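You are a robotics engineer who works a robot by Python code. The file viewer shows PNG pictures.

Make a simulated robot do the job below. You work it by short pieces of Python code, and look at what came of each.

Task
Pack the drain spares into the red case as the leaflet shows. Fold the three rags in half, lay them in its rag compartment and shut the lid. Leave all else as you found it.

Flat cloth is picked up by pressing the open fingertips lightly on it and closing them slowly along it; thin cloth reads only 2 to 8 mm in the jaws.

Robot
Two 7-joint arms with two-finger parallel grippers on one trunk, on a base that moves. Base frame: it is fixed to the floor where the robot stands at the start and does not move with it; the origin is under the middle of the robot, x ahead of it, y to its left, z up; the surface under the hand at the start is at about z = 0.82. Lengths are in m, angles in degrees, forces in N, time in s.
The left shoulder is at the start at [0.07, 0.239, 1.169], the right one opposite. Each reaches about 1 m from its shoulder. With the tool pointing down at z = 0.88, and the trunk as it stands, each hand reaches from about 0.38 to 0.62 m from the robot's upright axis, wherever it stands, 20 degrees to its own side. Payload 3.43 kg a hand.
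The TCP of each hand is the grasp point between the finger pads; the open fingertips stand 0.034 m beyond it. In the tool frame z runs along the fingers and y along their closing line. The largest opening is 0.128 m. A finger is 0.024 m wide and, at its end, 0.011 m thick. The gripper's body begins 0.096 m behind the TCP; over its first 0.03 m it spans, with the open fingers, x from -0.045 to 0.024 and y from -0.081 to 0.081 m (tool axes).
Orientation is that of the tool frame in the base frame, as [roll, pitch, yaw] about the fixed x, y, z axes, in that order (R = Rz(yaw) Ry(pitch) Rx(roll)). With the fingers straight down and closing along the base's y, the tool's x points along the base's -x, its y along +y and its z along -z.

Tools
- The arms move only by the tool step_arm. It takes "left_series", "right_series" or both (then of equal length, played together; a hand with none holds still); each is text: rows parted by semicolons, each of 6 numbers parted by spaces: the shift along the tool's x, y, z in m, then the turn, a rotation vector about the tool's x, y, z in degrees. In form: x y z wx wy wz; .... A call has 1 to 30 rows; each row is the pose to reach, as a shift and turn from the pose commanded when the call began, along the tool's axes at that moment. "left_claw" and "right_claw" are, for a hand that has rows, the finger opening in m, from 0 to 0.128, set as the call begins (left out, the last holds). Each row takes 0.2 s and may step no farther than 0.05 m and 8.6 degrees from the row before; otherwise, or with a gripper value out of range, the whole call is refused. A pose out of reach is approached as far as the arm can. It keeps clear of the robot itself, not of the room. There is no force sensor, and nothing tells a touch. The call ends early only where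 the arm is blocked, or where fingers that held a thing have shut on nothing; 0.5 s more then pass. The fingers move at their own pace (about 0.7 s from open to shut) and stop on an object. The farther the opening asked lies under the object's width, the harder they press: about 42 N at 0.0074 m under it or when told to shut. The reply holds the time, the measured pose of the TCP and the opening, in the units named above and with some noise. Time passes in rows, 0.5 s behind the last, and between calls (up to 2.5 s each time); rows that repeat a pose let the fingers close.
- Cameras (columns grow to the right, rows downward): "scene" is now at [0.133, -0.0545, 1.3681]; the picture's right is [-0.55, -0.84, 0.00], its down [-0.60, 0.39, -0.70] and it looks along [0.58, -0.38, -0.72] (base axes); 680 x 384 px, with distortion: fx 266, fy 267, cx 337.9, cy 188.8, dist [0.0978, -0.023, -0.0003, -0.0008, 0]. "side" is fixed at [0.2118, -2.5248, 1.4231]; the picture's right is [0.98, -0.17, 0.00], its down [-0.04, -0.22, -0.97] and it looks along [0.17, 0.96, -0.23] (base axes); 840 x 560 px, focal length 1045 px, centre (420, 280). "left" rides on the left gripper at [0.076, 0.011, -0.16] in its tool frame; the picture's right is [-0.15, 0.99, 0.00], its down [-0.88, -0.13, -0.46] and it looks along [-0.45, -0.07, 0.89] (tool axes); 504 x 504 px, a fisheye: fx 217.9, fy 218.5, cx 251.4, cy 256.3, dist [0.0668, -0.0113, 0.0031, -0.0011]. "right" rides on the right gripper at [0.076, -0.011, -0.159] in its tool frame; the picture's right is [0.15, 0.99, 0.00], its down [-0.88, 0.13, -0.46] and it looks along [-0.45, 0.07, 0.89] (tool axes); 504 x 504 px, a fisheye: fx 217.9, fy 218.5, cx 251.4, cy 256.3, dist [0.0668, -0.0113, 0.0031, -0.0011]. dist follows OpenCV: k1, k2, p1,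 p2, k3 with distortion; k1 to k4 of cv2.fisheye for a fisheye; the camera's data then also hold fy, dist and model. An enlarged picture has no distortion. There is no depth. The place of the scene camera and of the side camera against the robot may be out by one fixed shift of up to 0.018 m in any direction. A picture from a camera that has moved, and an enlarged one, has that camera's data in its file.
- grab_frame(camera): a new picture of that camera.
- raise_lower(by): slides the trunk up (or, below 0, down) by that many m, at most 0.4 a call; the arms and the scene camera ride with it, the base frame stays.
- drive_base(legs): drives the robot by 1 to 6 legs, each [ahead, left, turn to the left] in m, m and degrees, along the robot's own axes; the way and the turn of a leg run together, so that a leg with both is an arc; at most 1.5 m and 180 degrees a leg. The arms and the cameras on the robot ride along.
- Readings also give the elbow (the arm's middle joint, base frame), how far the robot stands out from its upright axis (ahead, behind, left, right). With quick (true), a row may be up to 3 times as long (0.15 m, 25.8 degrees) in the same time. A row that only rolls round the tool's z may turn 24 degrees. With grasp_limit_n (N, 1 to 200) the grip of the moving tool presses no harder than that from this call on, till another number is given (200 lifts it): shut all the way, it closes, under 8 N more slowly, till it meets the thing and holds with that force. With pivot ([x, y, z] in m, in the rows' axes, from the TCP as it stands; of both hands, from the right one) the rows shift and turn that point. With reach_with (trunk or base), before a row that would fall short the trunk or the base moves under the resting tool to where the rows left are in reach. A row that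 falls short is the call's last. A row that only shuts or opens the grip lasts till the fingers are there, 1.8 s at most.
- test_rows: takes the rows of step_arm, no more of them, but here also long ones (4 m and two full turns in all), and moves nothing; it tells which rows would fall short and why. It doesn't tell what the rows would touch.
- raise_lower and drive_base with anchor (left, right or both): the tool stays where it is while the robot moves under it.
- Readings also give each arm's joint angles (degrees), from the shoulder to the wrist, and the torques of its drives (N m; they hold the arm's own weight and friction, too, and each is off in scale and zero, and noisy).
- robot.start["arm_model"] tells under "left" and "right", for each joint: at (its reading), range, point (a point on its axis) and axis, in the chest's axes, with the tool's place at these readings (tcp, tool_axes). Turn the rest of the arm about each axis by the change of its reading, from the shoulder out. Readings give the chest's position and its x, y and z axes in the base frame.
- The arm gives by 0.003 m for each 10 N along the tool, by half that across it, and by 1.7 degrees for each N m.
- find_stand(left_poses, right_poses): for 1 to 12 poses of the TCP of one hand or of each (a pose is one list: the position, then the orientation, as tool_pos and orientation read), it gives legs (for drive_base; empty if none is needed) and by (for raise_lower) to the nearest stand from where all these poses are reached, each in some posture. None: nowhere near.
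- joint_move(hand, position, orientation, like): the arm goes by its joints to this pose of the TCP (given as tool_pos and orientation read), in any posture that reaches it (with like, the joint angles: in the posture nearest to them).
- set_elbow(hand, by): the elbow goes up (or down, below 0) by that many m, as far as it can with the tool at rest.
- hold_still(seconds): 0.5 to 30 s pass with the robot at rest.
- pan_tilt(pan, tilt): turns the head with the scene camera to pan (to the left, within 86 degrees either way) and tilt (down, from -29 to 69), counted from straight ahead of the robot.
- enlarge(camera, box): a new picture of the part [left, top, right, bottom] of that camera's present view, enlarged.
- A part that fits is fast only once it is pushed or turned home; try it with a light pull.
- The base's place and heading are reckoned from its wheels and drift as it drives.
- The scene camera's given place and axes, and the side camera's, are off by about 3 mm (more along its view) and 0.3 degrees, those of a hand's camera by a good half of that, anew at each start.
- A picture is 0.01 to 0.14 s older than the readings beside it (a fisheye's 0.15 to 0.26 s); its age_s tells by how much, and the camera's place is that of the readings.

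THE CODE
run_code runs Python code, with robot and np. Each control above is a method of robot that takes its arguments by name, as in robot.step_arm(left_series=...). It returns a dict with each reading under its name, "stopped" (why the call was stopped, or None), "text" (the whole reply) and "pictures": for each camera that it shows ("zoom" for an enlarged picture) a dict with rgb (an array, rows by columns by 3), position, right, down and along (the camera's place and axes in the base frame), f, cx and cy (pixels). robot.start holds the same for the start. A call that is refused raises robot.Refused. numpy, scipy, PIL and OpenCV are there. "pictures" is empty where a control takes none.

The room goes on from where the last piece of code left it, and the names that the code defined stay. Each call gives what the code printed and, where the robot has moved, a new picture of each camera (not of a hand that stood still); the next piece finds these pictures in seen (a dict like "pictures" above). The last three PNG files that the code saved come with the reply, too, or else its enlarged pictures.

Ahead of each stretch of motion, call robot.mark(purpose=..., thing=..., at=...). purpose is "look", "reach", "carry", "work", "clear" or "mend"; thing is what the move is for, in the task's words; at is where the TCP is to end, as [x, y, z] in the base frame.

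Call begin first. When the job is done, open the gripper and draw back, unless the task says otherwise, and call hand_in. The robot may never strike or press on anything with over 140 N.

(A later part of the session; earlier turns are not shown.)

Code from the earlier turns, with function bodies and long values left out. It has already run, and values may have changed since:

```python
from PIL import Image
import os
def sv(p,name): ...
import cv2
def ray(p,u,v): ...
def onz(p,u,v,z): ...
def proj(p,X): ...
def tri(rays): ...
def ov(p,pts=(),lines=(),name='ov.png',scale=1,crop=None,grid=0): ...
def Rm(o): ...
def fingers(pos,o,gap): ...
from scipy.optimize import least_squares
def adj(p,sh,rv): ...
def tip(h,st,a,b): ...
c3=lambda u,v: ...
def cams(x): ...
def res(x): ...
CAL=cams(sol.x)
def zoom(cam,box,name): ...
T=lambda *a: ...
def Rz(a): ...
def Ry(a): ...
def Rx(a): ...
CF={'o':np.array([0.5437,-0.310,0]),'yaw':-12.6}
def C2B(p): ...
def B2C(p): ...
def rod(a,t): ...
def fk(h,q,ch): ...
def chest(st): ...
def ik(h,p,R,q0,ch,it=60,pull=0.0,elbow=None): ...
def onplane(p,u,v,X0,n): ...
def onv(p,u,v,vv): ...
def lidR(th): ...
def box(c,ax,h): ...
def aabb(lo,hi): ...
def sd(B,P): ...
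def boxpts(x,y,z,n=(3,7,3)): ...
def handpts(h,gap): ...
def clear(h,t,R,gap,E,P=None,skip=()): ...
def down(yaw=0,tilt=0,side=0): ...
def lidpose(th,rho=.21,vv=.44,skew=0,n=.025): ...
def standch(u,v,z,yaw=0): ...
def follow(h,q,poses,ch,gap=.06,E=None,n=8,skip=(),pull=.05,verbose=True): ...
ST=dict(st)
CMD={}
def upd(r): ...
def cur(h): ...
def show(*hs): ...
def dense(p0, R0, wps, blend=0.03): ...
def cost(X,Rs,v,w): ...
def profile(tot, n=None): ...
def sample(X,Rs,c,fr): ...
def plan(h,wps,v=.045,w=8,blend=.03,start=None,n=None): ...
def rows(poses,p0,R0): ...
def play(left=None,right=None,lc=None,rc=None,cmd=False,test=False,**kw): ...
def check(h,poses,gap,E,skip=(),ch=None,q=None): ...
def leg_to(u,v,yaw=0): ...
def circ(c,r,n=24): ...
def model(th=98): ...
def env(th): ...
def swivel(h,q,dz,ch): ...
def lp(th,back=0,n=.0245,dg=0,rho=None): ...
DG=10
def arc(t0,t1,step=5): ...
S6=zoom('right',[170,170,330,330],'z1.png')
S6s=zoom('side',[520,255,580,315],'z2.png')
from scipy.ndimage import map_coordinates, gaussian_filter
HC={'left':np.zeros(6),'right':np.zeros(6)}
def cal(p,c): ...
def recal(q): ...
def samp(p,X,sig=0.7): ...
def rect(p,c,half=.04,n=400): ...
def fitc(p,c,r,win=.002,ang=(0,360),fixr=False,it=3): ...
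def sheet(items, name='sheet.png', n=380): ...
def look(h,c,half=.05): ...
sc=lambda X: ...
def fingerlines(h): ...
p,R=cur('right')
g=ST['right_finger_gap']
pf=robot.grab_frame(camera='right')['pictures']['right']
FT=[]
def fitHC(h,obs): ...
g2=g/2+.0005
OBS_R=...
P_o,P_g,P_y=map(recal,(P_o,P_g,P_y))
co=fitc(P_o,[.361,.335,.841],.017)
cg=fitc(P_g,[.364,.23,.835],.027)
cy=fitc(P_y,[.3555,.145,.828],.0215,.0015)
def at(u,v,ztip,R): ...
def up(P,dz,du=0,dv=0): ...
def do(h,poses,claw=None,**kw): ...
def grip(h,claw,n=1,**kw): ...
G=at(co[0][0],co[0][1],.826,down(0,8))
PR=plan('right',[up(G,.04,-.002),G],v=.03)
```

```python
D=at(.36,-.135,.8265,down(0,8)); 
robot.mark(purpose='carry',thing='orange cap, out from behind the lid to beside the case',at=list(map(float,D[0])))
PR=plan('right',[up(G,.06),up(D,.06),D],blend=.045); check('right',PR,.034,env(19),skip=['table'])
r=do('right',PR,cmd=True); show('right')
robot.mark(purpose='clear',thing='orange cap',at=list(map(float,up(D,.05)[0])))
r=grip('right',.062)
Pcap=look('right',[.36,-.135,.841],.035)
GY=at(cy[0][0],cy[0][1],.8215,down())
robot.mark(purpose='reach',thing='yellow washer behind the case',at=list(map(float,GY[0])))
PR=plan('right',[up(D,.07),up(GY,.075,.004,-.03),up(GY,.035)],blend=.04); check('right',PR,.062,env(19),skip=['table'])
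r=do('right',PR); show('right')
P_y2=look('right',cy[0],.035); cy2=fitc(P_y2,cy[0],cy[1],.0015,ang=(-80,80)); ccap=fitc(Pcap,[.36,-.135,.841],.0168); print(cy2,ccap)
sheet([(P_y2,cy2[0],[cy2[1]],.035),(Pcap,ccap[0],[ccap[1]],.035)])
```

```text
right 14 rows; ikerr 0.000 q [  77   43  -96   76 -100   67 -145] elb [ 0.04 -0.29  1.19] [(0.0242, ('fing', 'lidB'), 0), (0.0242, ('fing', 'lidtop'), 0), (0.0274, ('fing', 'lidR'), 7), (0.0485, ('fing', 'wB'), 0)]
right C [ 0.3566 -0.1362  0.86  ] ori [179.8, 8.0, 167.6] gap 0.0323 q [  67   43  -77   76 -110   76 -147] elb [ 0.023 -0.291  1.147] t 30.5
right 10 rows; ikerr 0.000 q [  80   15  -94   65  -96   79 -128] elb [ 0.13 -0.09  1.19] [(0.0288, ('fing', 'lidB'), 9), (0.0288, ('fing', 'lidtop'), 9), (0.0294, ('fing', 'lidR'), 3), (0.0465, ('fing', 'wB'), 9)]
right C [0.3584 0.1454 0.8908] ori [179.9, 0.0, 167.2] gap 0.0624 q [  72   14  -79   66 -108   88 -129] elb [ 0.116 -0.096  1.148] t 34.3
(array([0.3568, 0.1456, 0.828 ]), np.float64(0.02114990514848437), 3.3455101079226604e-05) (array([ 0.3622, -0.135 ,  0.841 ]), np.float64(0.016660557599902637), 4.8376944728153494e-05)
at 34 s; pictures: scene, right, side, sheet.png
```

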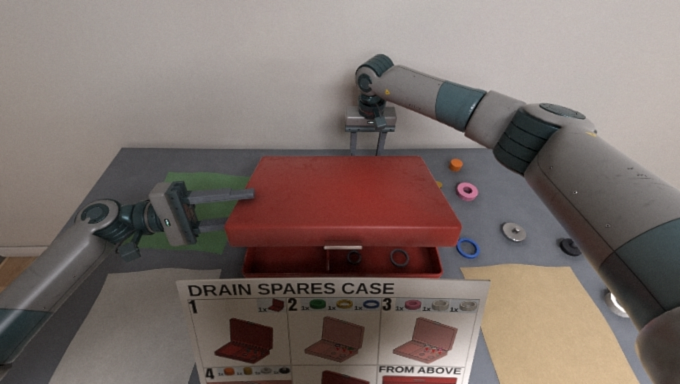

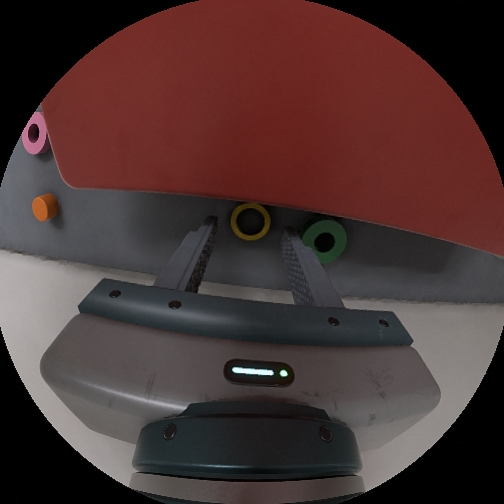

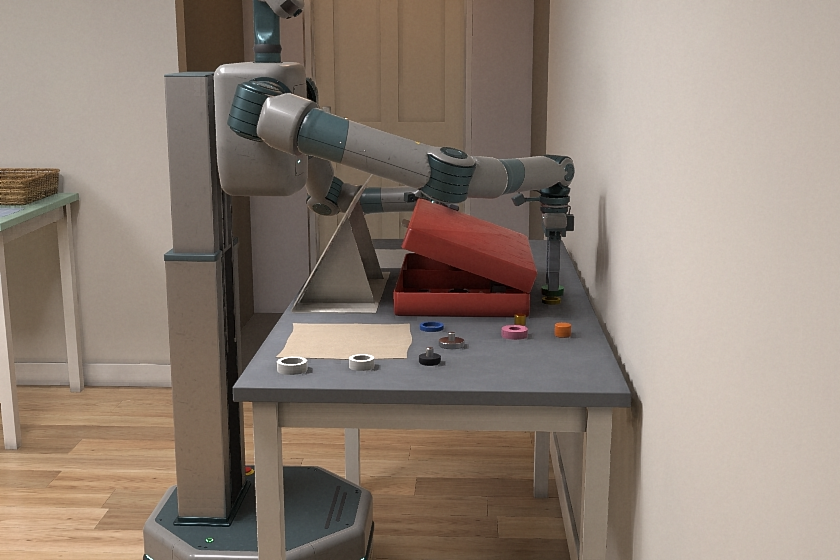

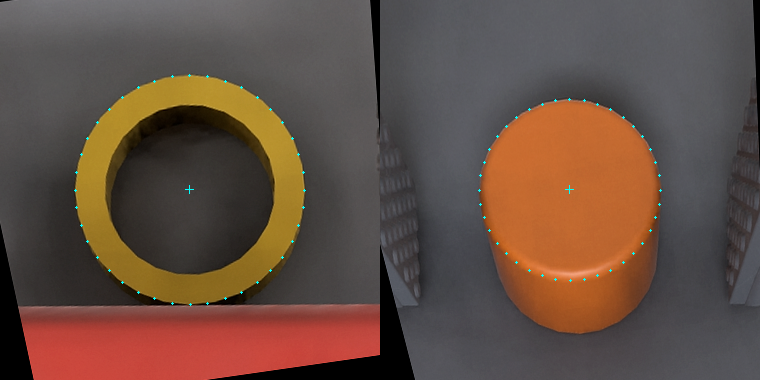

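```python
GY=at(.3571,.1455,.8215,down())
r=do('right',plan('right',[GY],v=.03)); r=grip('right',0.0); show('right')
assert .038<ST['right_finger_gap']<.045
D=at(.175,-.125,.822,down())
robot.mark(purpose='carry',thing='yellow washer, out from behind the lid to beside the case',at=list(map(float,D[0])))
PR=plan('right',[up(GY,.065),at(.36,-.125,.89,down())+(.07,),up(D,.065),D],blend=.045); check('right',PR,.043,env(19),skip=['table'])
r=do('right',PR,cmd=True); show('right')
robot.mark(purpose='clear',thing='yellow washer',at=list(map(float,up(D,.05)[0])))
r=grip('right',.072)
Pyel=look('right',[.175,-.125,.828],.035)
GG=at(cg[0][0],cg[0][1],.8225,down())
robot.mark(purpose='reach',thing='green tape behind the case',at=list(map(float,GG[0])))
PR=plan('right',[up(D,.08),at(.365,-.11,.91,down())+(.07,),up(GG,.085,0,-.03),up(GG,.045)],blend=.04); check('right',PR,.072,env(19),skip=['table'])
r=do('right',PR); show('right')
P_g2=look('right',cg[0],.04); cg2=fitc(P_g2,cg[0],cg[1],.0015); cyel=fitc(Pyel,[.175,-.125,.828],.0213); print(cg2,cyel,fitc(P_g2,cg2[0],.0125,.0015),fitc(Pyel,cyel[0],.016,.0015))
sheet([(P_g2,cg2[0],[cg2[1]],.035),(Pyel,cyel[0],[cyel[1]],.035)])
```

```text
right C [0.357  0.146  0.8557] ori [-180.0, -0.1, 167.7] gap 0.0245 q [  70   14  -80   64 -109   85 -131] elb [ 0.113 -0.09   1.132] t 38.2
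Traceback (most recent call last):
  File "code30", line 3, in <module>
    assert .038<ST['right_finger_gap']<.045
           ^^^^^^^^^^^^^^^^^^^^^^^^^^^^^^^^
AssertionError
at 38 s; pictures: scene, right, side
```

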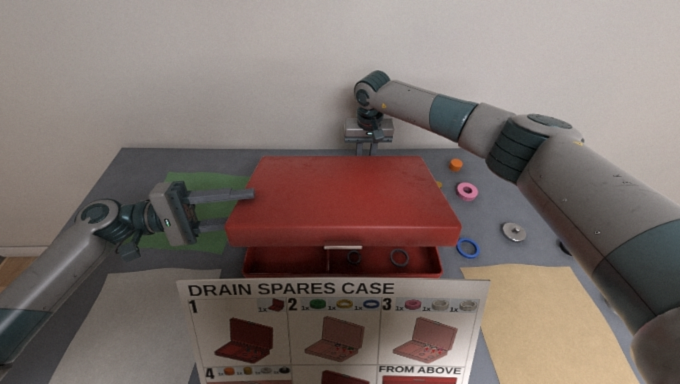

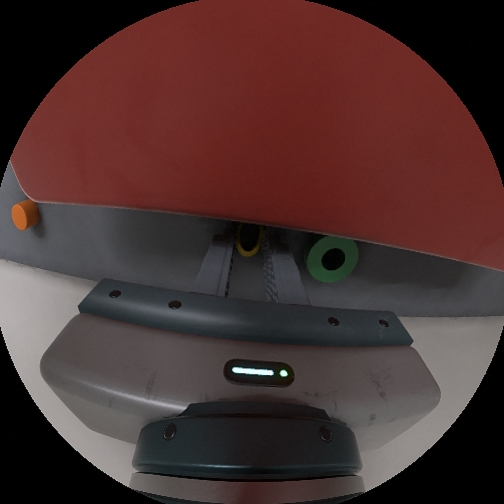

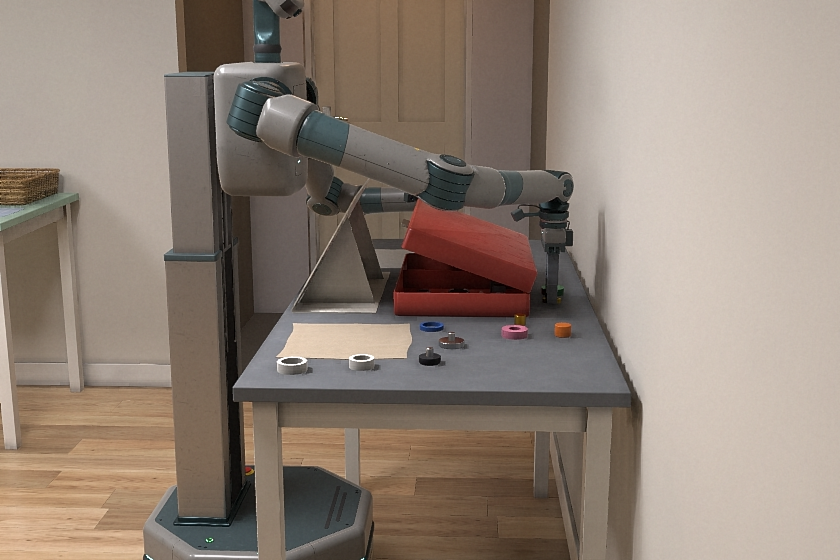

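```python
zoom('right',[210,195,290,275],'z1.png')
robot.mark(purpose='mend',thing='yellow washer (ease the grip)',at=list(map(float,GY[0])))
r=grip('right',.039); show('right')
zoom('right',[210,195,290,275],'z2.png');zoom('side',[520,255,580,315],'z3.png');
```

```text
right C [0.3572 0.1457 0.8544] ori [-179.9, -0.2, 167.7] gap 0.0393 q [  70   14  -81   63 -109   85 -131] elb [ 0.112 -0.089  1.131] t 38.8
at 39 s; pictures: scene, right, side, z1.png, z2.png, z3.png
```

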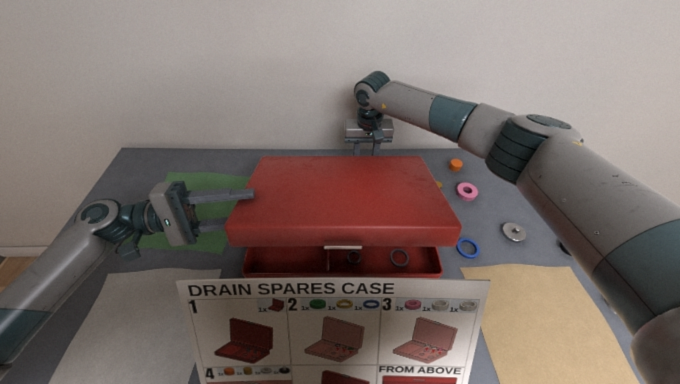

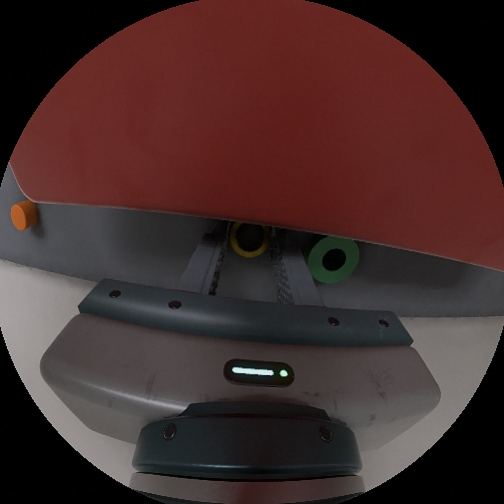

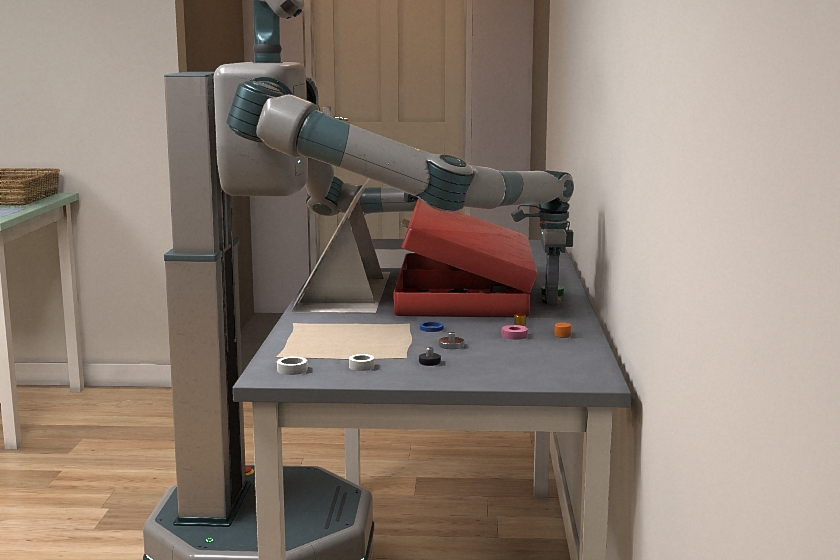

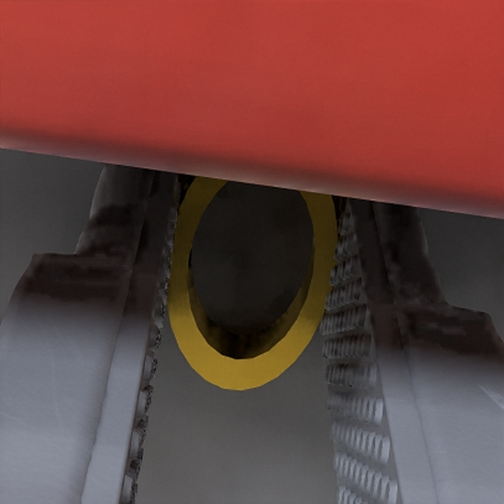

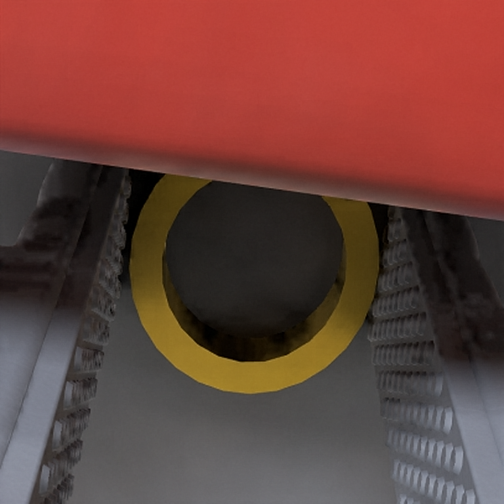

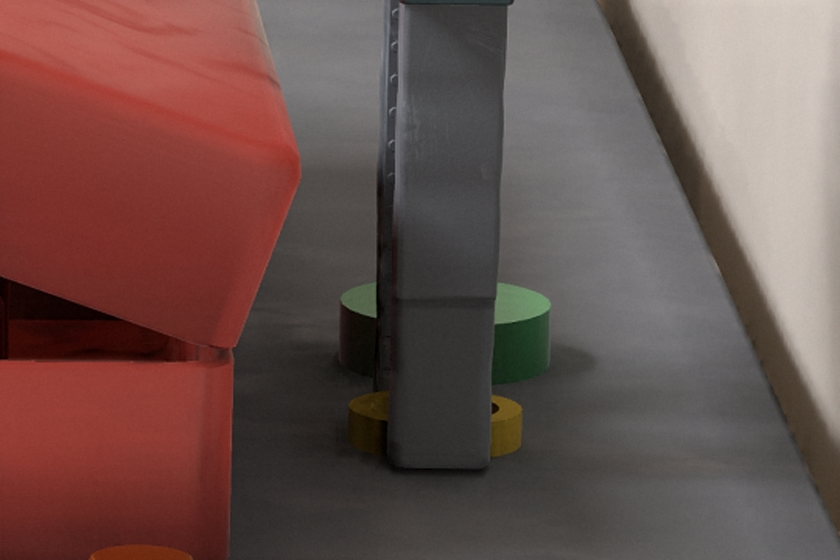

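```python
D=at(.175,-.125,.822,down())
robot.mark(purpose='carry',thing='yellow washer, out from behind the lid to beside the case',at=list(map(float,D[0])))
PR=plan('right',[up(GY,.065),at(.36,-.125,.89,down())+(.07,),up(D,.065),D],blend=.045); check('right',PR,.043,env(19),skip=['table'])
r=do('right',PR,cmd=True); show('right')
Pyel=look('right',[.175,-.125,.828],.035); sheet([(Pyel,[.175,-.125,.828],[.0213],.035)])
```

```text
right 14 rows; ikerr 0.000 q [  73   58  -96  108 -105   74 -127] elb [-0.04 -0.36  1.2 ] [(0.0285, ('fing', 'lidB'), 0), (0.0285, ('fing', 'lidtop'), 0), (0.0298, ('fing', 'lidR'), 3), (0.042, ('body', 'lidR'), 12)]
right C [ 0.1751 -0.1261  0.8561] ori [-179.9, -0.1, 167.7] gap 0.0391 q [  61   58  -78  109 -109   82 -129] elb [-0.06  -0.365  1.149] t 42.2
at 42 s; pictures: scene, right, side, sheet.png
```

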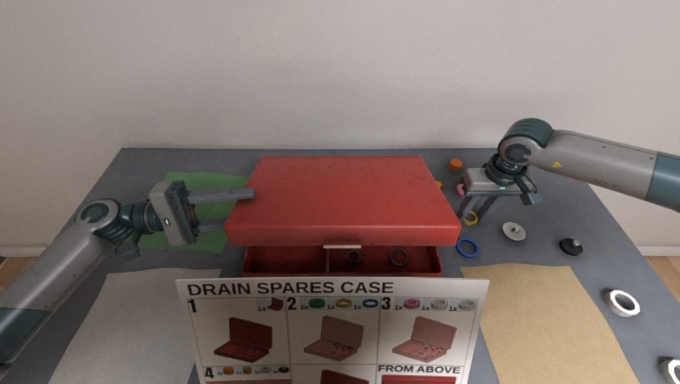

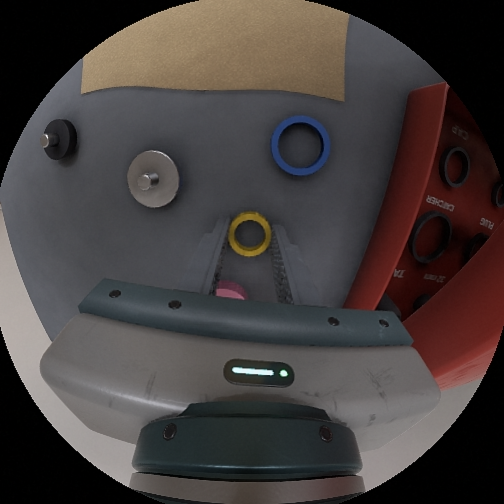

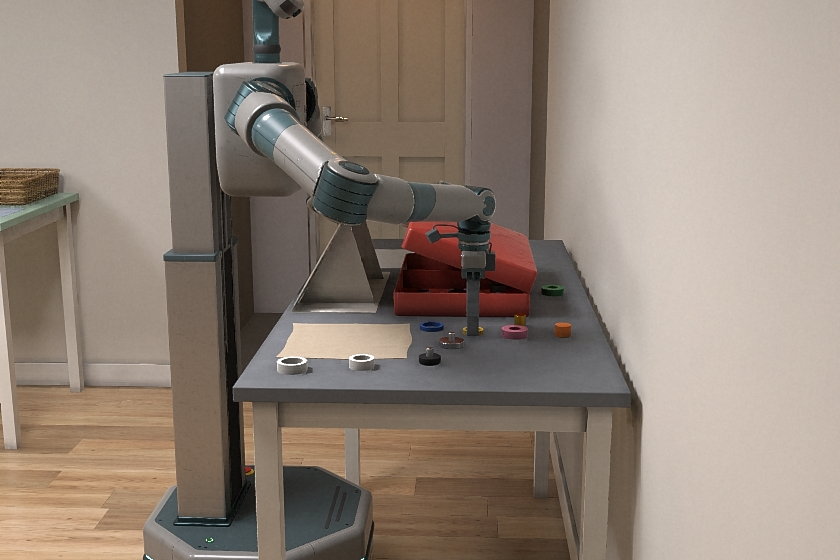

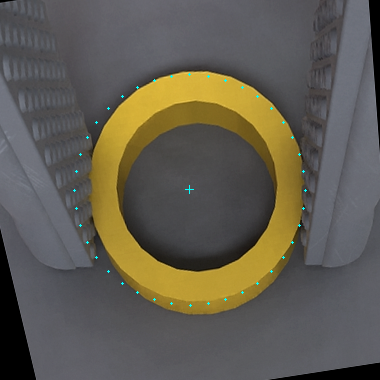

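```python
robot.mark(purpose='clear',thing='yellow washer',at=list(map(float,up(D,.05)[0])))
r=grip('right',.072)
Pyel=look('right',[.175,-.125,.828],.035); Pblu=look('right',[.086,-.0955,.828],.04); Pcat=look('right',[.13,-.219,.83],.04); Pplu=look('right',[.089,-.323,.83],.04)
GG=at(cg[0][0],cg[0][1],.8225,down())
robot.mark(purpose='reach',thing='green tape behind the case',at=list(map(float,GG[0])))
PR=plan('right',[up(D,.08),at(.365,-.11,.91,down())+(.07,),up(GG,.085,0,-.03),up(GG,.045)],blend=.04); check('right',PR,.072,env(19),skip=['table'])
r=do('right',PR); show('right')
P_g2=look('right',cg[0],.04); cg2=fitc(P_g2,cg[0],cg[1],.0015); cyel=fitc(Pyel,[.175,-.126,.828],.0213,.0015); print(cg2,cyel,fitc(P_g2,cg2[0],.0125,.0015),fitc(Pyel,cyel[0],.0157,.001))
cblu=fitc(Pblu,[.086,-.0955,.828],.025,.003); ccat=fitc(Pcat,[.13,-.219,.829],.025,.003); cplu=fitc(Pplu,[.089,-.323,.831],.02,.004); print(cblu,ccat,cplu)
sheet([(P_g2,cg2[0],[cg2[1]],.035),(Pyel,cyel[0],[cyel[1]],.035),(Pblu,cblu[0],[cblu[1]],.035),(Pcat,ccat[0],[ccat[1]],.035),(Pplu,cplu[0],[cplu[1]],.035)])
```

```text
right 15 rows; ikerr 0.000 q [  81    3  -96   53  -93   79 -129] elb [ 0.13 -0.01  1.2 ] [(0.0366, ('fing', 'lidB'), 7), (0.0366, ('fing', 'lidtop'), 7), (0.0367, ('fing', 'lidR'), 6), (0.0425, ('body', 'lidR'), 0)]
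right C [0.3678 0.2304 0.903 ] ori [179.9, 0.2, 167.3] gap 0.0721 q [  75    3  -80   55 -108   88 -129] elb [ 0.127 -0.014  1.162] t 46.9
(array([0.3665, 0.2297, 0.835 ]), np.float64(0.026800665740420164), 2.915417751612479e-05) (array([ 0.176 , -0.1262,  0.828 ]), np.float64(0.02104108869263659), 0.0001051401942468062) (array([0.3665, 0.2297, 0.835 ]), np.float64(0.01251816942967208), 2.398099954578741e-05) (array([ 0.1759, -0.1262,  0.828 ]), np.float64(0.015571452003193095), 7.63989183786846e-05)
(array([ 0.0889, -0.0964,  0.828 ]), np.float64(0.025244336241077702), 4.020927281643503e-05) (array([ 0.1342, -0.2209,  0.829 ]), np.float64(0.02557252000776425), 6.221244767622914e-05) (array([ 0.0939, -0.3259,  0.831 ]), np.float64(0.018964865372906342), 0.000218110140539869)
at 47 s; pictures: scene, right, side, sheet.png
```

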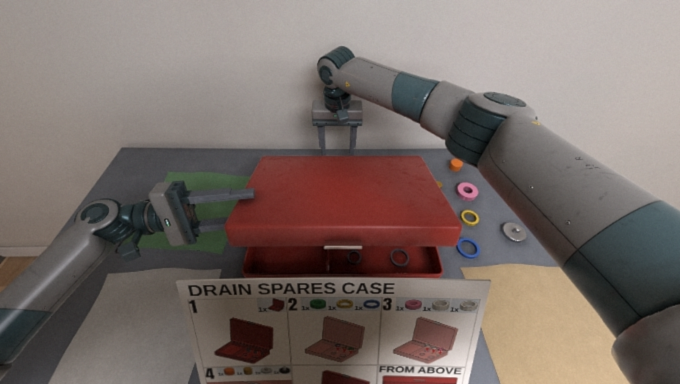

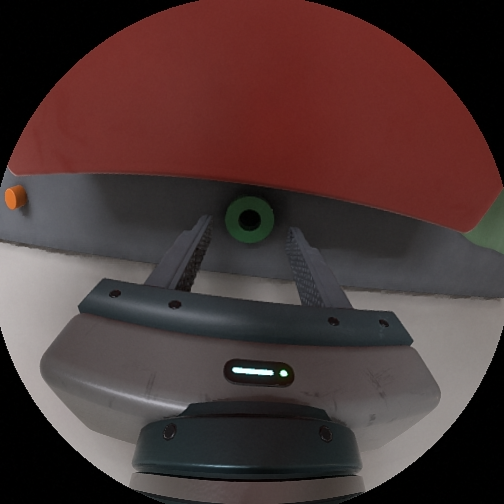

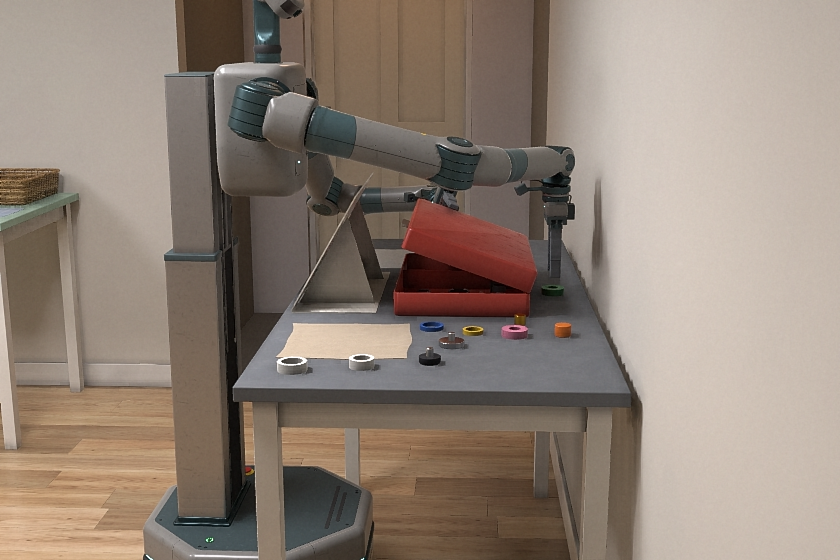

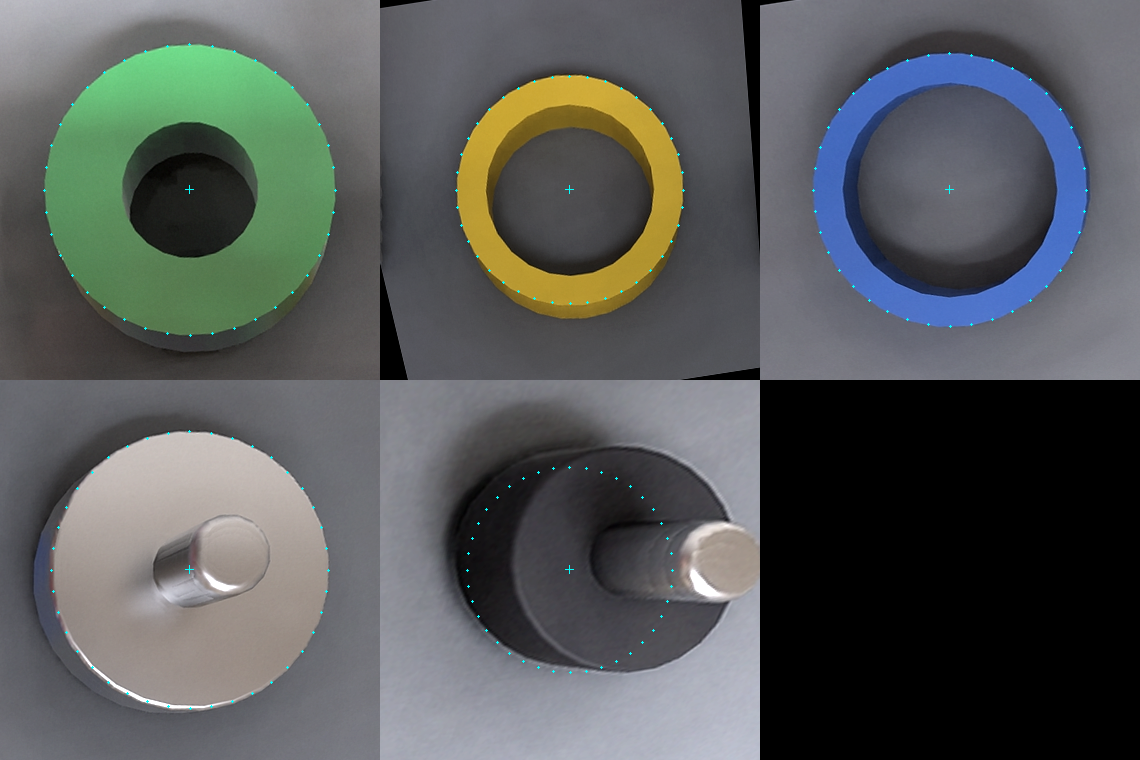

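```python
for nm,v,gp in (('tape',.048,.062),('32',.126,.052),('40',.204,.064)):
    for yw in (-90,-75,-60,-45,60,75):
        p,R=at(.2335,v,.826,down(yw)); c1=clear('right',p,R,gp,env(98),skip=['table'])[:2]
        p,R=at(.2335,v,.90,down(yw)); c2=clear('right',p,R,gp,env(98),skip=['table'])[:1]
        print(nm,yw,c1,c2)
GG=at(.3665,.2298,.8225,down())
r=do('right',plan('right',[GG],v=.03)); r=grip('right',0.049,n=1); show('right')
zoom('right',[200,185,300,285],'z1.png');
```

```text
tape -90 [(-0.001, 'body', 'lidR'), (0.0145, 'fing', 'wB')] [(0.0055, 'body', 'lidR')]
tape -75 [(0.013, 'fing', 'wB'), (0.0178, 'body', 'lidR')] [(0.0205, 'body', 'lidR')]
tape -60 [(0.0101, 'fing', 'wR'), (0.0148, 'fing', 'wB')] [(0.028, 'fing', 'wR')]
tape -45 [(0.0023, 'fing', 'wR'), (0.0198, 'fing', 'wB')] [(0.0257, 'fing', 'wR')]
tape 60 [(0.0075, 'body', 'lidR'), (0.0101, 'fing', 'wR')] [(0.0157, 'body', 'lidR')]
tape 75 [(0.0047, 'body', 'lidR'), (0.013, 'fing', 'wB')] [(0.0143, 'body', 'lidR')]
32 -90 [(0.0195, 'fing', 'wB'), (0.0251, 'fing', 'lidB')] [(0.035, 'fing', 'wB')]
32 -75 [(0.0178, 'fing', 'wB'), (0.0235, 'fing', 'lidB')] [(0.0337, 'fing', 'wB')]
32 -60 [(0.0191, 'fing', 'wB'), (0.0248, 'fing', 'lidB')] [(0.0343, 'fing', 'wB')]
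32 -45 [(0.0233, 'fing', 'wB'), (0.0289, 'fing', 'lidB')] [(0.0367, 'fing', 'wB')]
32 60 [(0.0191, 'fing', 'wB'), (0.0248, 'fing', 'lidB')] [(0.0343, 'fing', 'wB')]
32 75 [(0.0178, 'fing', 'wB'), (0.0235, 'fing', 'lidB')] [(0.0337, 'fing', 'wB')]
40 -90 [(0.0135, 'fing', 'wB'), (0.0192, 'fing', 'lidB')] [(0.0311, 'fing', 'wB')]
40 -75 [(0.012, 'fing', 'wB'), (0.0177, 'fing', 'lidB')] [(0.0301, 'fing', 'lidB')]
40 -60 [(0.0116, 'fing', 'div'), (0.0139, 'fing', 'wB')] [(0.031, 'fing', 'wB')]
40 -45 [(0.0036, 'fing', 'div'), (0.0191, 'fing', 'wB')] [(0.0299, 'fing', 'div')]
40 60 [(0.0116, 'fing', 'div'), (0.0139, 'fing', 'wB')] [(0.031, 'fing', 'wB')]
40 75 [(0.012, 'fing', 'wB'), (0.0177, 'fing', 'lidB')] [(0.0301, 'fing', 'lidB')]
right C [0.3663 0.2299 0.8564] ori [-179.8, 0.2, 167.3] gap 0.0525 q [  72    2  -82   52 -109   84 -131] elb [ 0.12  -0.004  1.14 ] t 49.5
at 50 s; pictures: scene, right, side, z1.png
```

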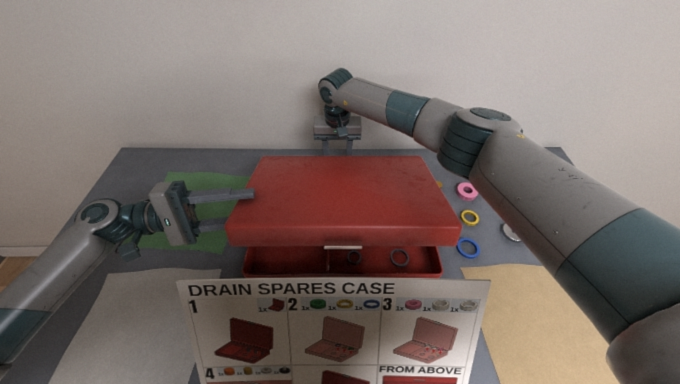

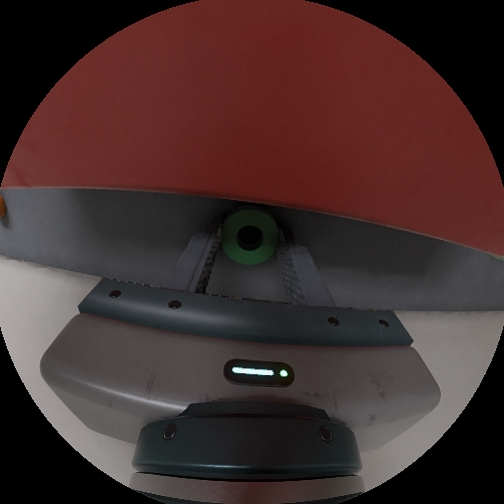

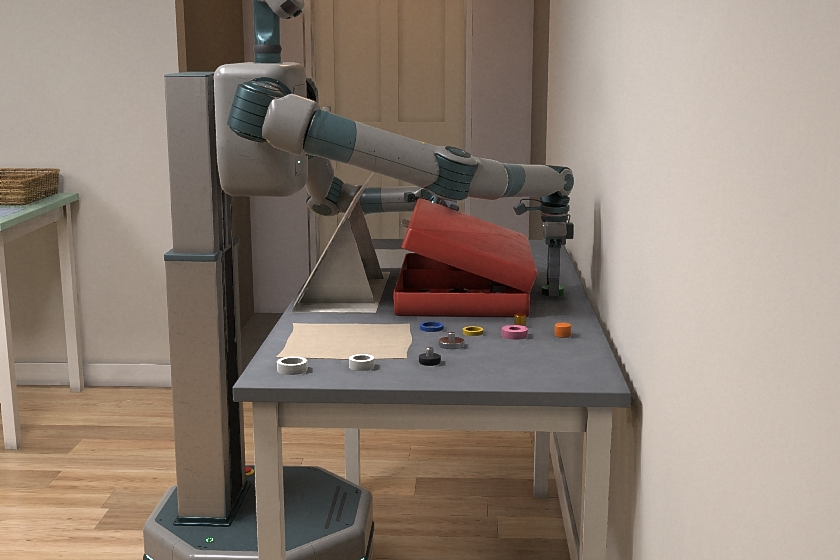

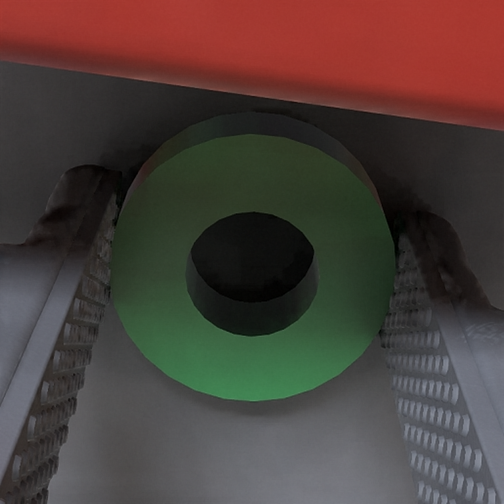

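```python
YP=-67
robot.mark(purpose='carry',thing='green tape, to the TAPE peg',at=list(map(float,at(.2335,.048,.826,down(YP))[0])))
PR=plan('right',[up(GG,.08),at(.365,-.10,.91,down(-10))+(.07,),at(.235,-.16,.915,down(YP))],blend=.045); check('right',PR,.054,env(19),skip=['table'])
r=do('right',PR,cmd=True); show('right')
print(min(clear('right',*cur('right'),.054,env(t),fk('right',ST['right_joint angles'],chest(ST))[2],skip=['table'])[0] for t in range(20,99,6)))
robot.mark(purpose='work',thing='lid of the red case (open it again)',at=list(map(float,lp(98,dg=DG)[0])))
PLf=arc(20,98.2)
check('left',PLf,.055,env(98),skip=['lidtop','lidL','lidF','lidB'])
r=do('left',PLf,cmd=True); show('left')
B=zoom('scene',[210,30,490,290],'tmp.png'); ov(B,lines=model(98),name='tmp.png',scale=1.5)
```

```text
right 18 rows; ikerr 0.000 q [ 83  58 -94  99 -95  81 -70] elb [-0.03 -0.36  1.24] [(0.0335, ('fing', 'lidB'), 5), (0.0335, ('fing', 'lidtop'), 5), (0.036, ('fing', 'lidR'), 6), (0.0436, ('fore', 'wall'), 1)]
right C [ 0.2338 -0.1605  0.949 ] ori [-179.9, 0.1, 100.2] gap 0.0525 q [  67   56  -70  100 -102   93  -71] elb [-0.041 -0.361  1.177] t 54.2
(0.063, 'cam', 'lidR')
left 18 rows; ikerr 0.000 q [ 54  31 -28  59 122 -90 112] elb [0.03 0.67 1.07] [(0.0199, ('body', 'wall'), 17), (0.0488, ('fore', 'wall'), 17), (0.0517, ('wrist', 'wall'), 17), (0.0625, ('fing', 'wall'), 17)]
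left C [0.3556 0.4352 1.0865] ori [139.8, -77.1, -63.3] gap 0.0554 q [ 58  37 -43  60 134 -84 108] elb [0.022 0.698 1.102] t 58.4
at 58 s; pictures: scene, right, left, side, tmp.png
```

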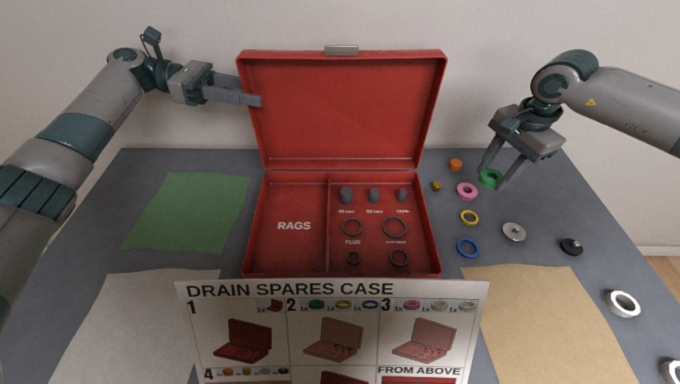

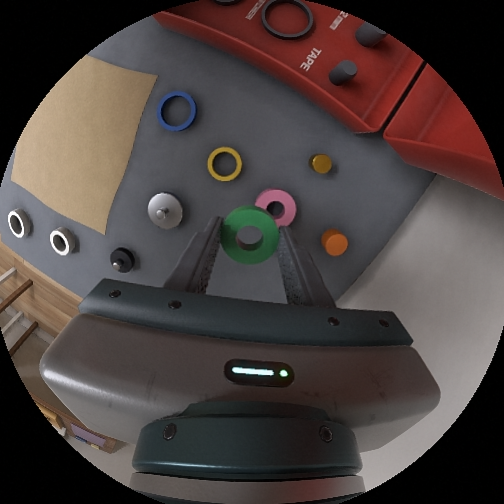

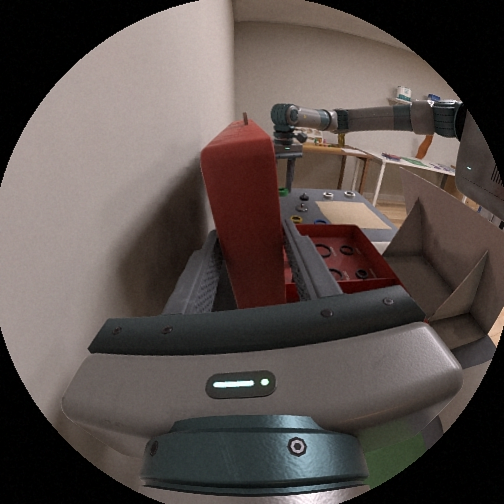

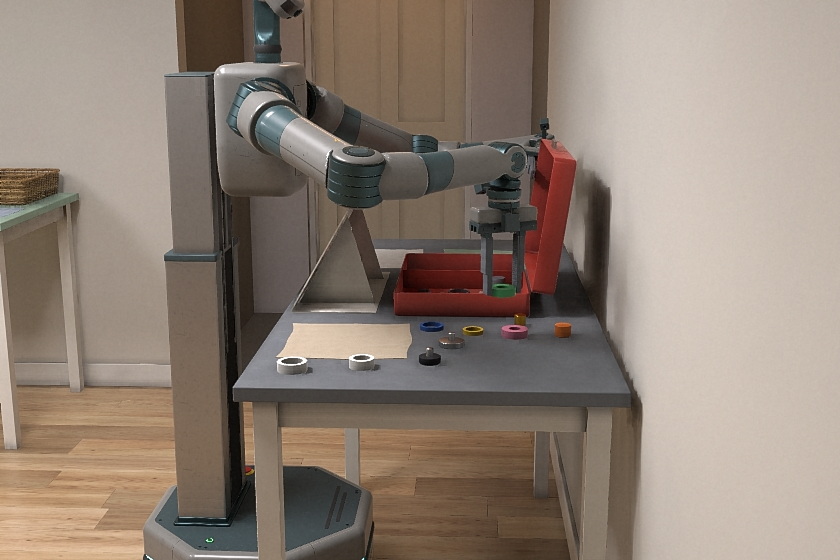

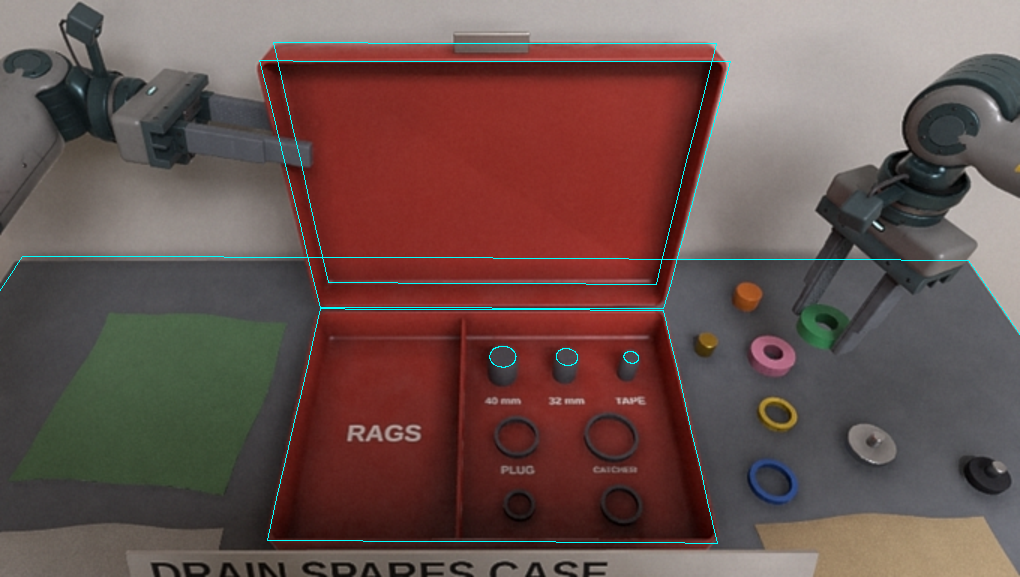

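```python
V1={k:look('right',c,hf) for k,(c,hf) in dict(yel=([.176,-.126,.828],.035),blu=([.089,-.096,.828],.04),aer=([.274,-.061,.842],.03),cap=([.362,-.135,.841],.03),pink=([.26,-.142,.835],.04),p3=([.2335,.048,.863],.03),cat=([.134,-.221,.829],.04),plu=([.093,-.33,.831],.04)).items()}
robot.mark(purpose='carry',thing='green tape, to the TAPE peg (left hand lets go of the lid)',at=list(map(float,at(.2335,.048,.826,down(YP))[0])))
PLf=[CMD['left']]+plan('left',[lp(98,.08,dg=DG)],v=.025,start=CMD['left'])
PR=plan('right',[at(.228,.012,.905,down(YP))],start=CMD['right']); check('right',PR,.054,env(98),skip=['table'])
r=play(left=PLf,right=PR,lc=.085,cmd=True); show()
V2={k:look('right',c,hf) for k,(c,hf) in dict(p3=([.2335,.048,.863],.03),p32=([.2335,.126,.863],.035),p40=([.2335,.204,.863],.04),sCat=([.141,.075,.834],.045),sPlug=([.141,.187,.834],.04),sCap=([.058,.075,.834],.035),sAer=([.058,.187,.834],.03)).items()}
F={}
for k,c,rr in (('p3',[.2335,.048,.863],.009),('p32',[.2335,.126,.863],.012),('p40',[.2335,.204,.863],.016),('sCat',[.141,.075,.834],.031),('sPlug',[.141,.187,.834],.026),('sCap',[.058,.075,.834],.023),('sAer',[.058,.187,.834],.017)):
    F[k]=(np.array(c),rr)
sheet([(V2[k],F[k][0],[F[k][1]],.04) for k in F])
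```

```text
right 6 rows; ikerr 0.000 q [  77   41  -86  104 -101   88  -49] elb [ 0.05 -0.27  1.19] [(0.0008, ('body', 'lidR'), 5), (0.03, ('fing', 'wR'), 5), (0.0361, ('fing', 'lidR'), 4), (0.0406, ('fing', 'wB'), 5)]
left C [0.3566 0.5137 1.1004] ori [140.9, -77.4, -64.3] gap 0.0855 q [ 62  40 -43  50 136 -93 103] elb [0.021 0.715 1.128] t 60.8
right C [0.2275 0.0126 0.9388] ori [-180.0, -0.2, 100.3] gap 0.0525 q [  67   40  -72  105 -106   97  -51] elb [ 0.038 -0.27   1.144] t 60.8
at 61 s; pictures: scene, right, left, side, sheet.png
```

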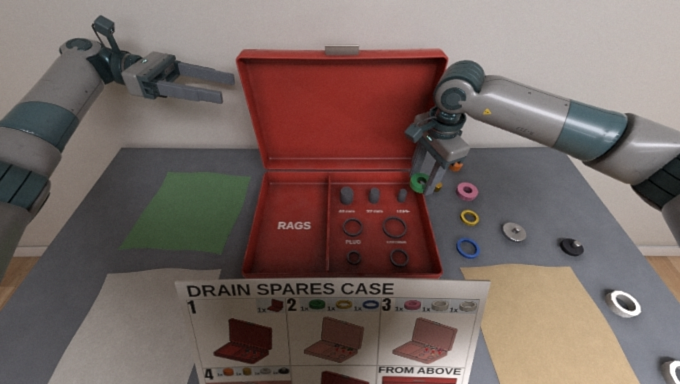

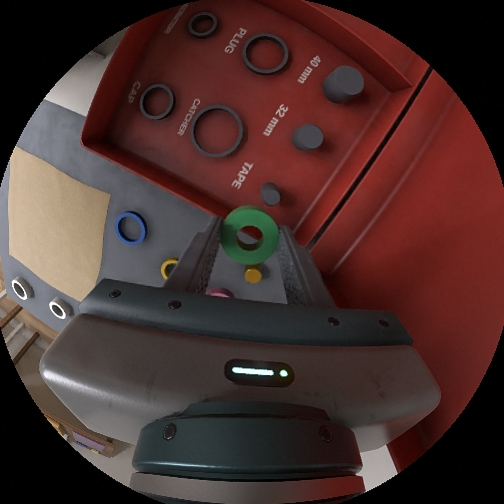

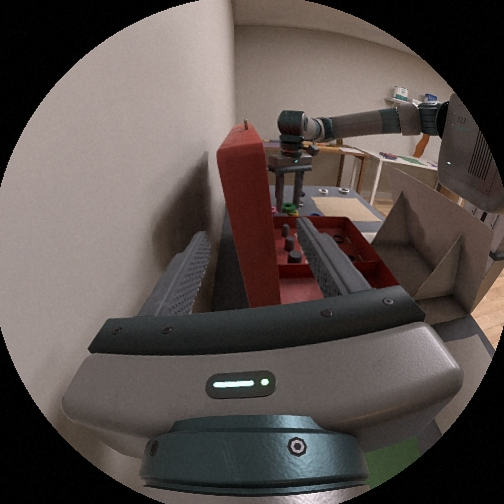

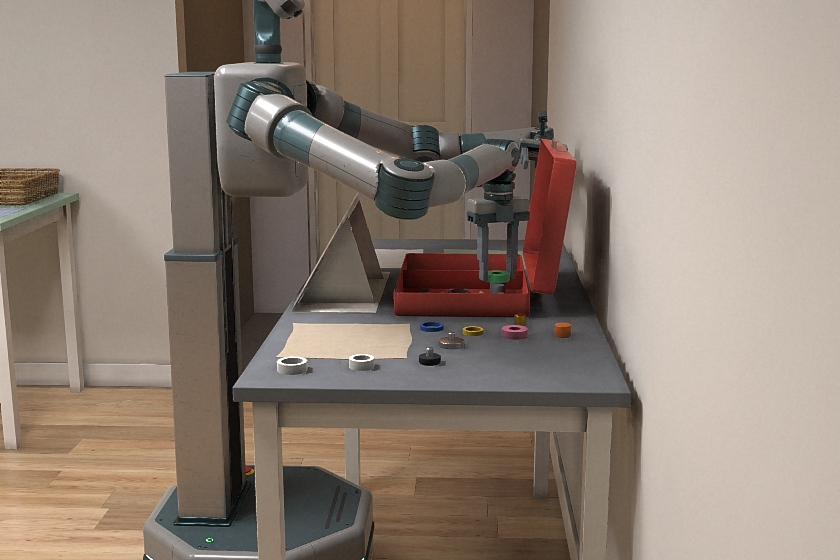

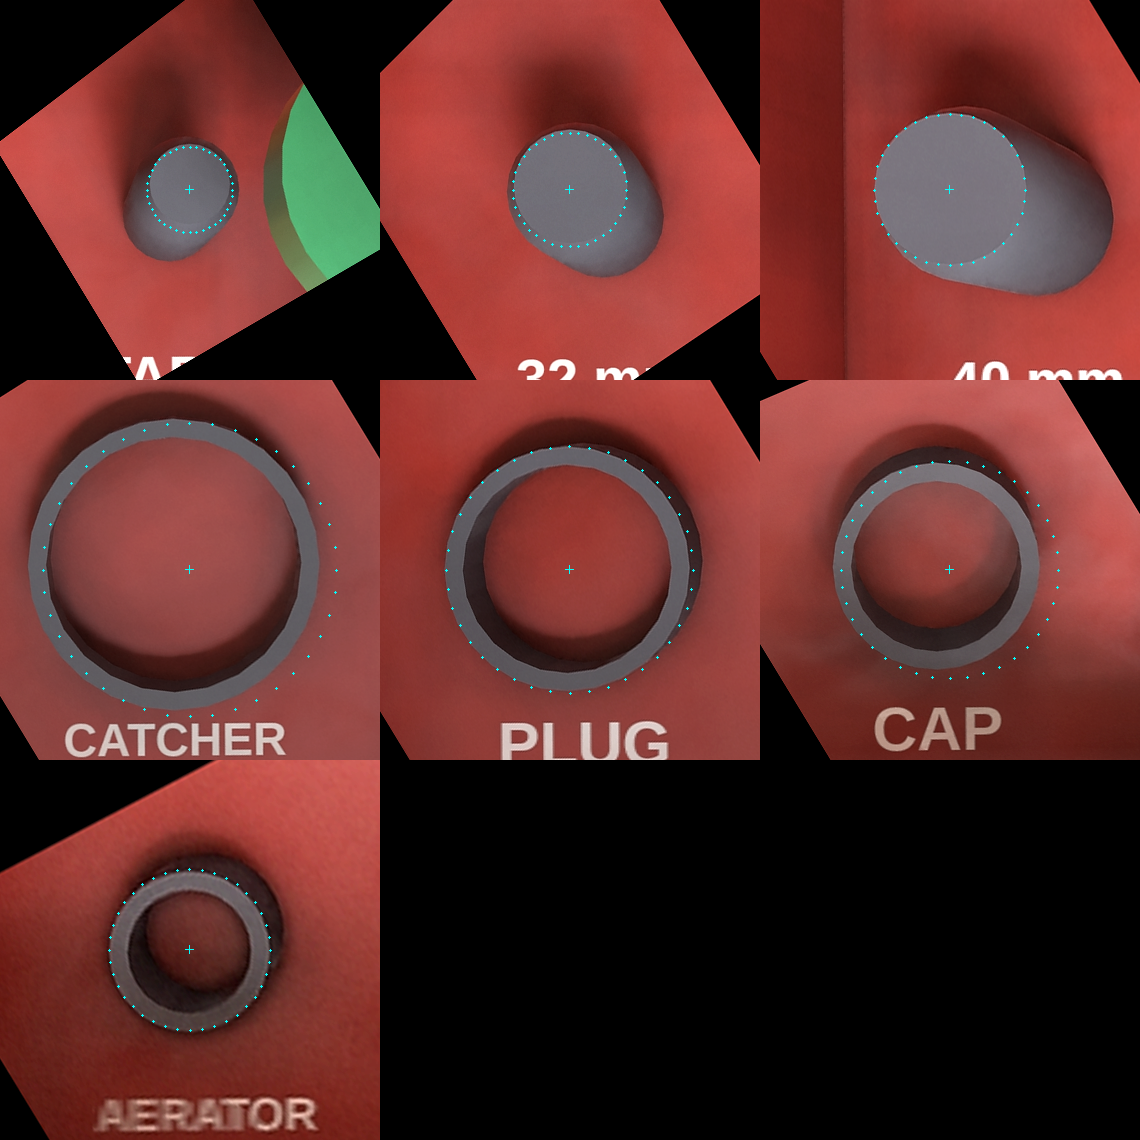

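```python
zoom('side',[440,160,580,300],'z1.png'); zoom('left',[255,140,325,230],'z2.png')
OB=[]
def addob(name,p,c,r,win=.002,**kw):
    p=recal(p); cc,rr,e=fitc(p,c,r,win,**kw)
    OB.append((name,p,proj(p,circ(cc,rr,8)[:8]))); print(name,cc,round(rr,5),round(e,5)); return cc,rr
for nm,p,c,rr in (('yel',Pyel,[.176,-.1262,.828],.021),('yel',V1['yel'],[.176,-.1262,.828],.021),('blu',Pblu,[.089,-.0964,.828],.0252),('blu',V1['blu'],[.089,-.0964,.828],.0252),
   ('cat',Pcat,[.134,-.221,.829],.0255),('cat',V1['cat'],[.134,-.221,.829],.0255),('cap',Pcap,[.3622,-.135,.841],.0167),('cap',V1['cap'],[.3622,-.135,.841],.0167),
   ('g0',P_g,[.3665,.23,.835],.0268),('g0',P_g2,[.3665,.23,.835],.0268),('y0',P_y,[.357,.1455,.828],.0212),('y0',P_y2,[.357,.1455,.828],.0212)):
    addob(nm,p,c,rr,.0015)
addob('blu',look('right',[.089,-.0964,.828],.04),[.089,-.0964,.828],.0252)
def BA(INIT):
    nms=list(INIT)
    def f(x):
        HC['right']=x[:6]; out=[]
        for z,uv,X in OBS_R: out+=list((proj(recal(z),z['tp']+z['tR']@np.array(X))[0]-uv)/3.0)
        for nm,p,px in OB:
            o=x[6+4*nms.index(nm):][:4]; q=recal(p)
            X=np.array([B2C(onz(q,*w,o[2])) for w in px]); out+=list((np.linalg.norm(X[:,:2]-o[:2],axis=1)-o[3])/.0006)
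        for i,nm in enumerate(nms): out.append((x[8+4*i]-INIT[nm][2])/.002)
        return np.r_[out,x[:6]/np.array([.0015]*3+[.002]*3)]
    s=least_squares(f,np.r_[HC['right'],np.concatenate([INIT[k] for k in nms])],x_scale=.001); HC['right']=s.x[:6]; print('HC',s.x[:6],s.cost)
    for i,k in enumerate(nms): print(k,s.x[6+4*i:10+4*i])
    return {k:s.x[6+4*i:10+4*i] for i,k in enumerate(nms)}
INIT=dict(yel=[.176,-.126,.829,.021],blu=[.089,-.096,.829,.025],cat=[.134,-.221,.829,.0255],cap=[.362,-.135,.842,.0167],g0=[.3665,.23,.836,.0268],y0=[.357,.1455,.829,.021])
SOL=BA(INIT)
```

```text
yel [ 0.176  -0.1262  0.828 ] 0.02104 0.00011
yel [ 0.1756 -0.1253  0.828 ] 0.02138 3e-05
blu [ 0.0889 -0.0964  0.828 ] 0.02524 3e-05
blu [ 0.088  -0.0953  0.828 ] 0.02532 3e-05
cat [ 0.1343 -0.2209  0.829 ] 0.02555 7e-05
cat [ 0.1333 -0.2201  0.829 ] 0.0256 4e-05
cap [ 0.3622 -0.135   0.841 ] 0.01666 4e-05
cap [ 0.3608 -0.1348  0.841 ] 0.01681 5e-05
g0 [0.3662 0.2308 0.835 ] 0.02682 3e-05
g0 [0.3665 0.2297 0.835 ] 0.0268 3e-05
y0 [0.3575 0.1453 0.828 ] 0.02136 3e-05
y0 [0.3568 0.1456 0.828 ] 0.02114 3e-05
blu [ 0.0894 -0.0942  0.828 ] 0.02521 3e-05
HC [-0.0007  0.0016 -0.0007 -0.001  -0.0039  0.0019] 13.237510775621724
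yel [ 0.1762 -0.1255  0.8278  0.0213]
blu [ 0.0887 -0.0952  0.8268  0.0254]
cat [ 0.1339 -0.22    0.8299  0.0255]
cap [ 0.361  -0.1347  0.8428  0.0167]
g0 [0.3672 0.2305 0.8332 0.0271]
y0 [0.3571 0.1461 0.8287 0.0212]
at 61 s; pictures: z1.png, z2.png
```

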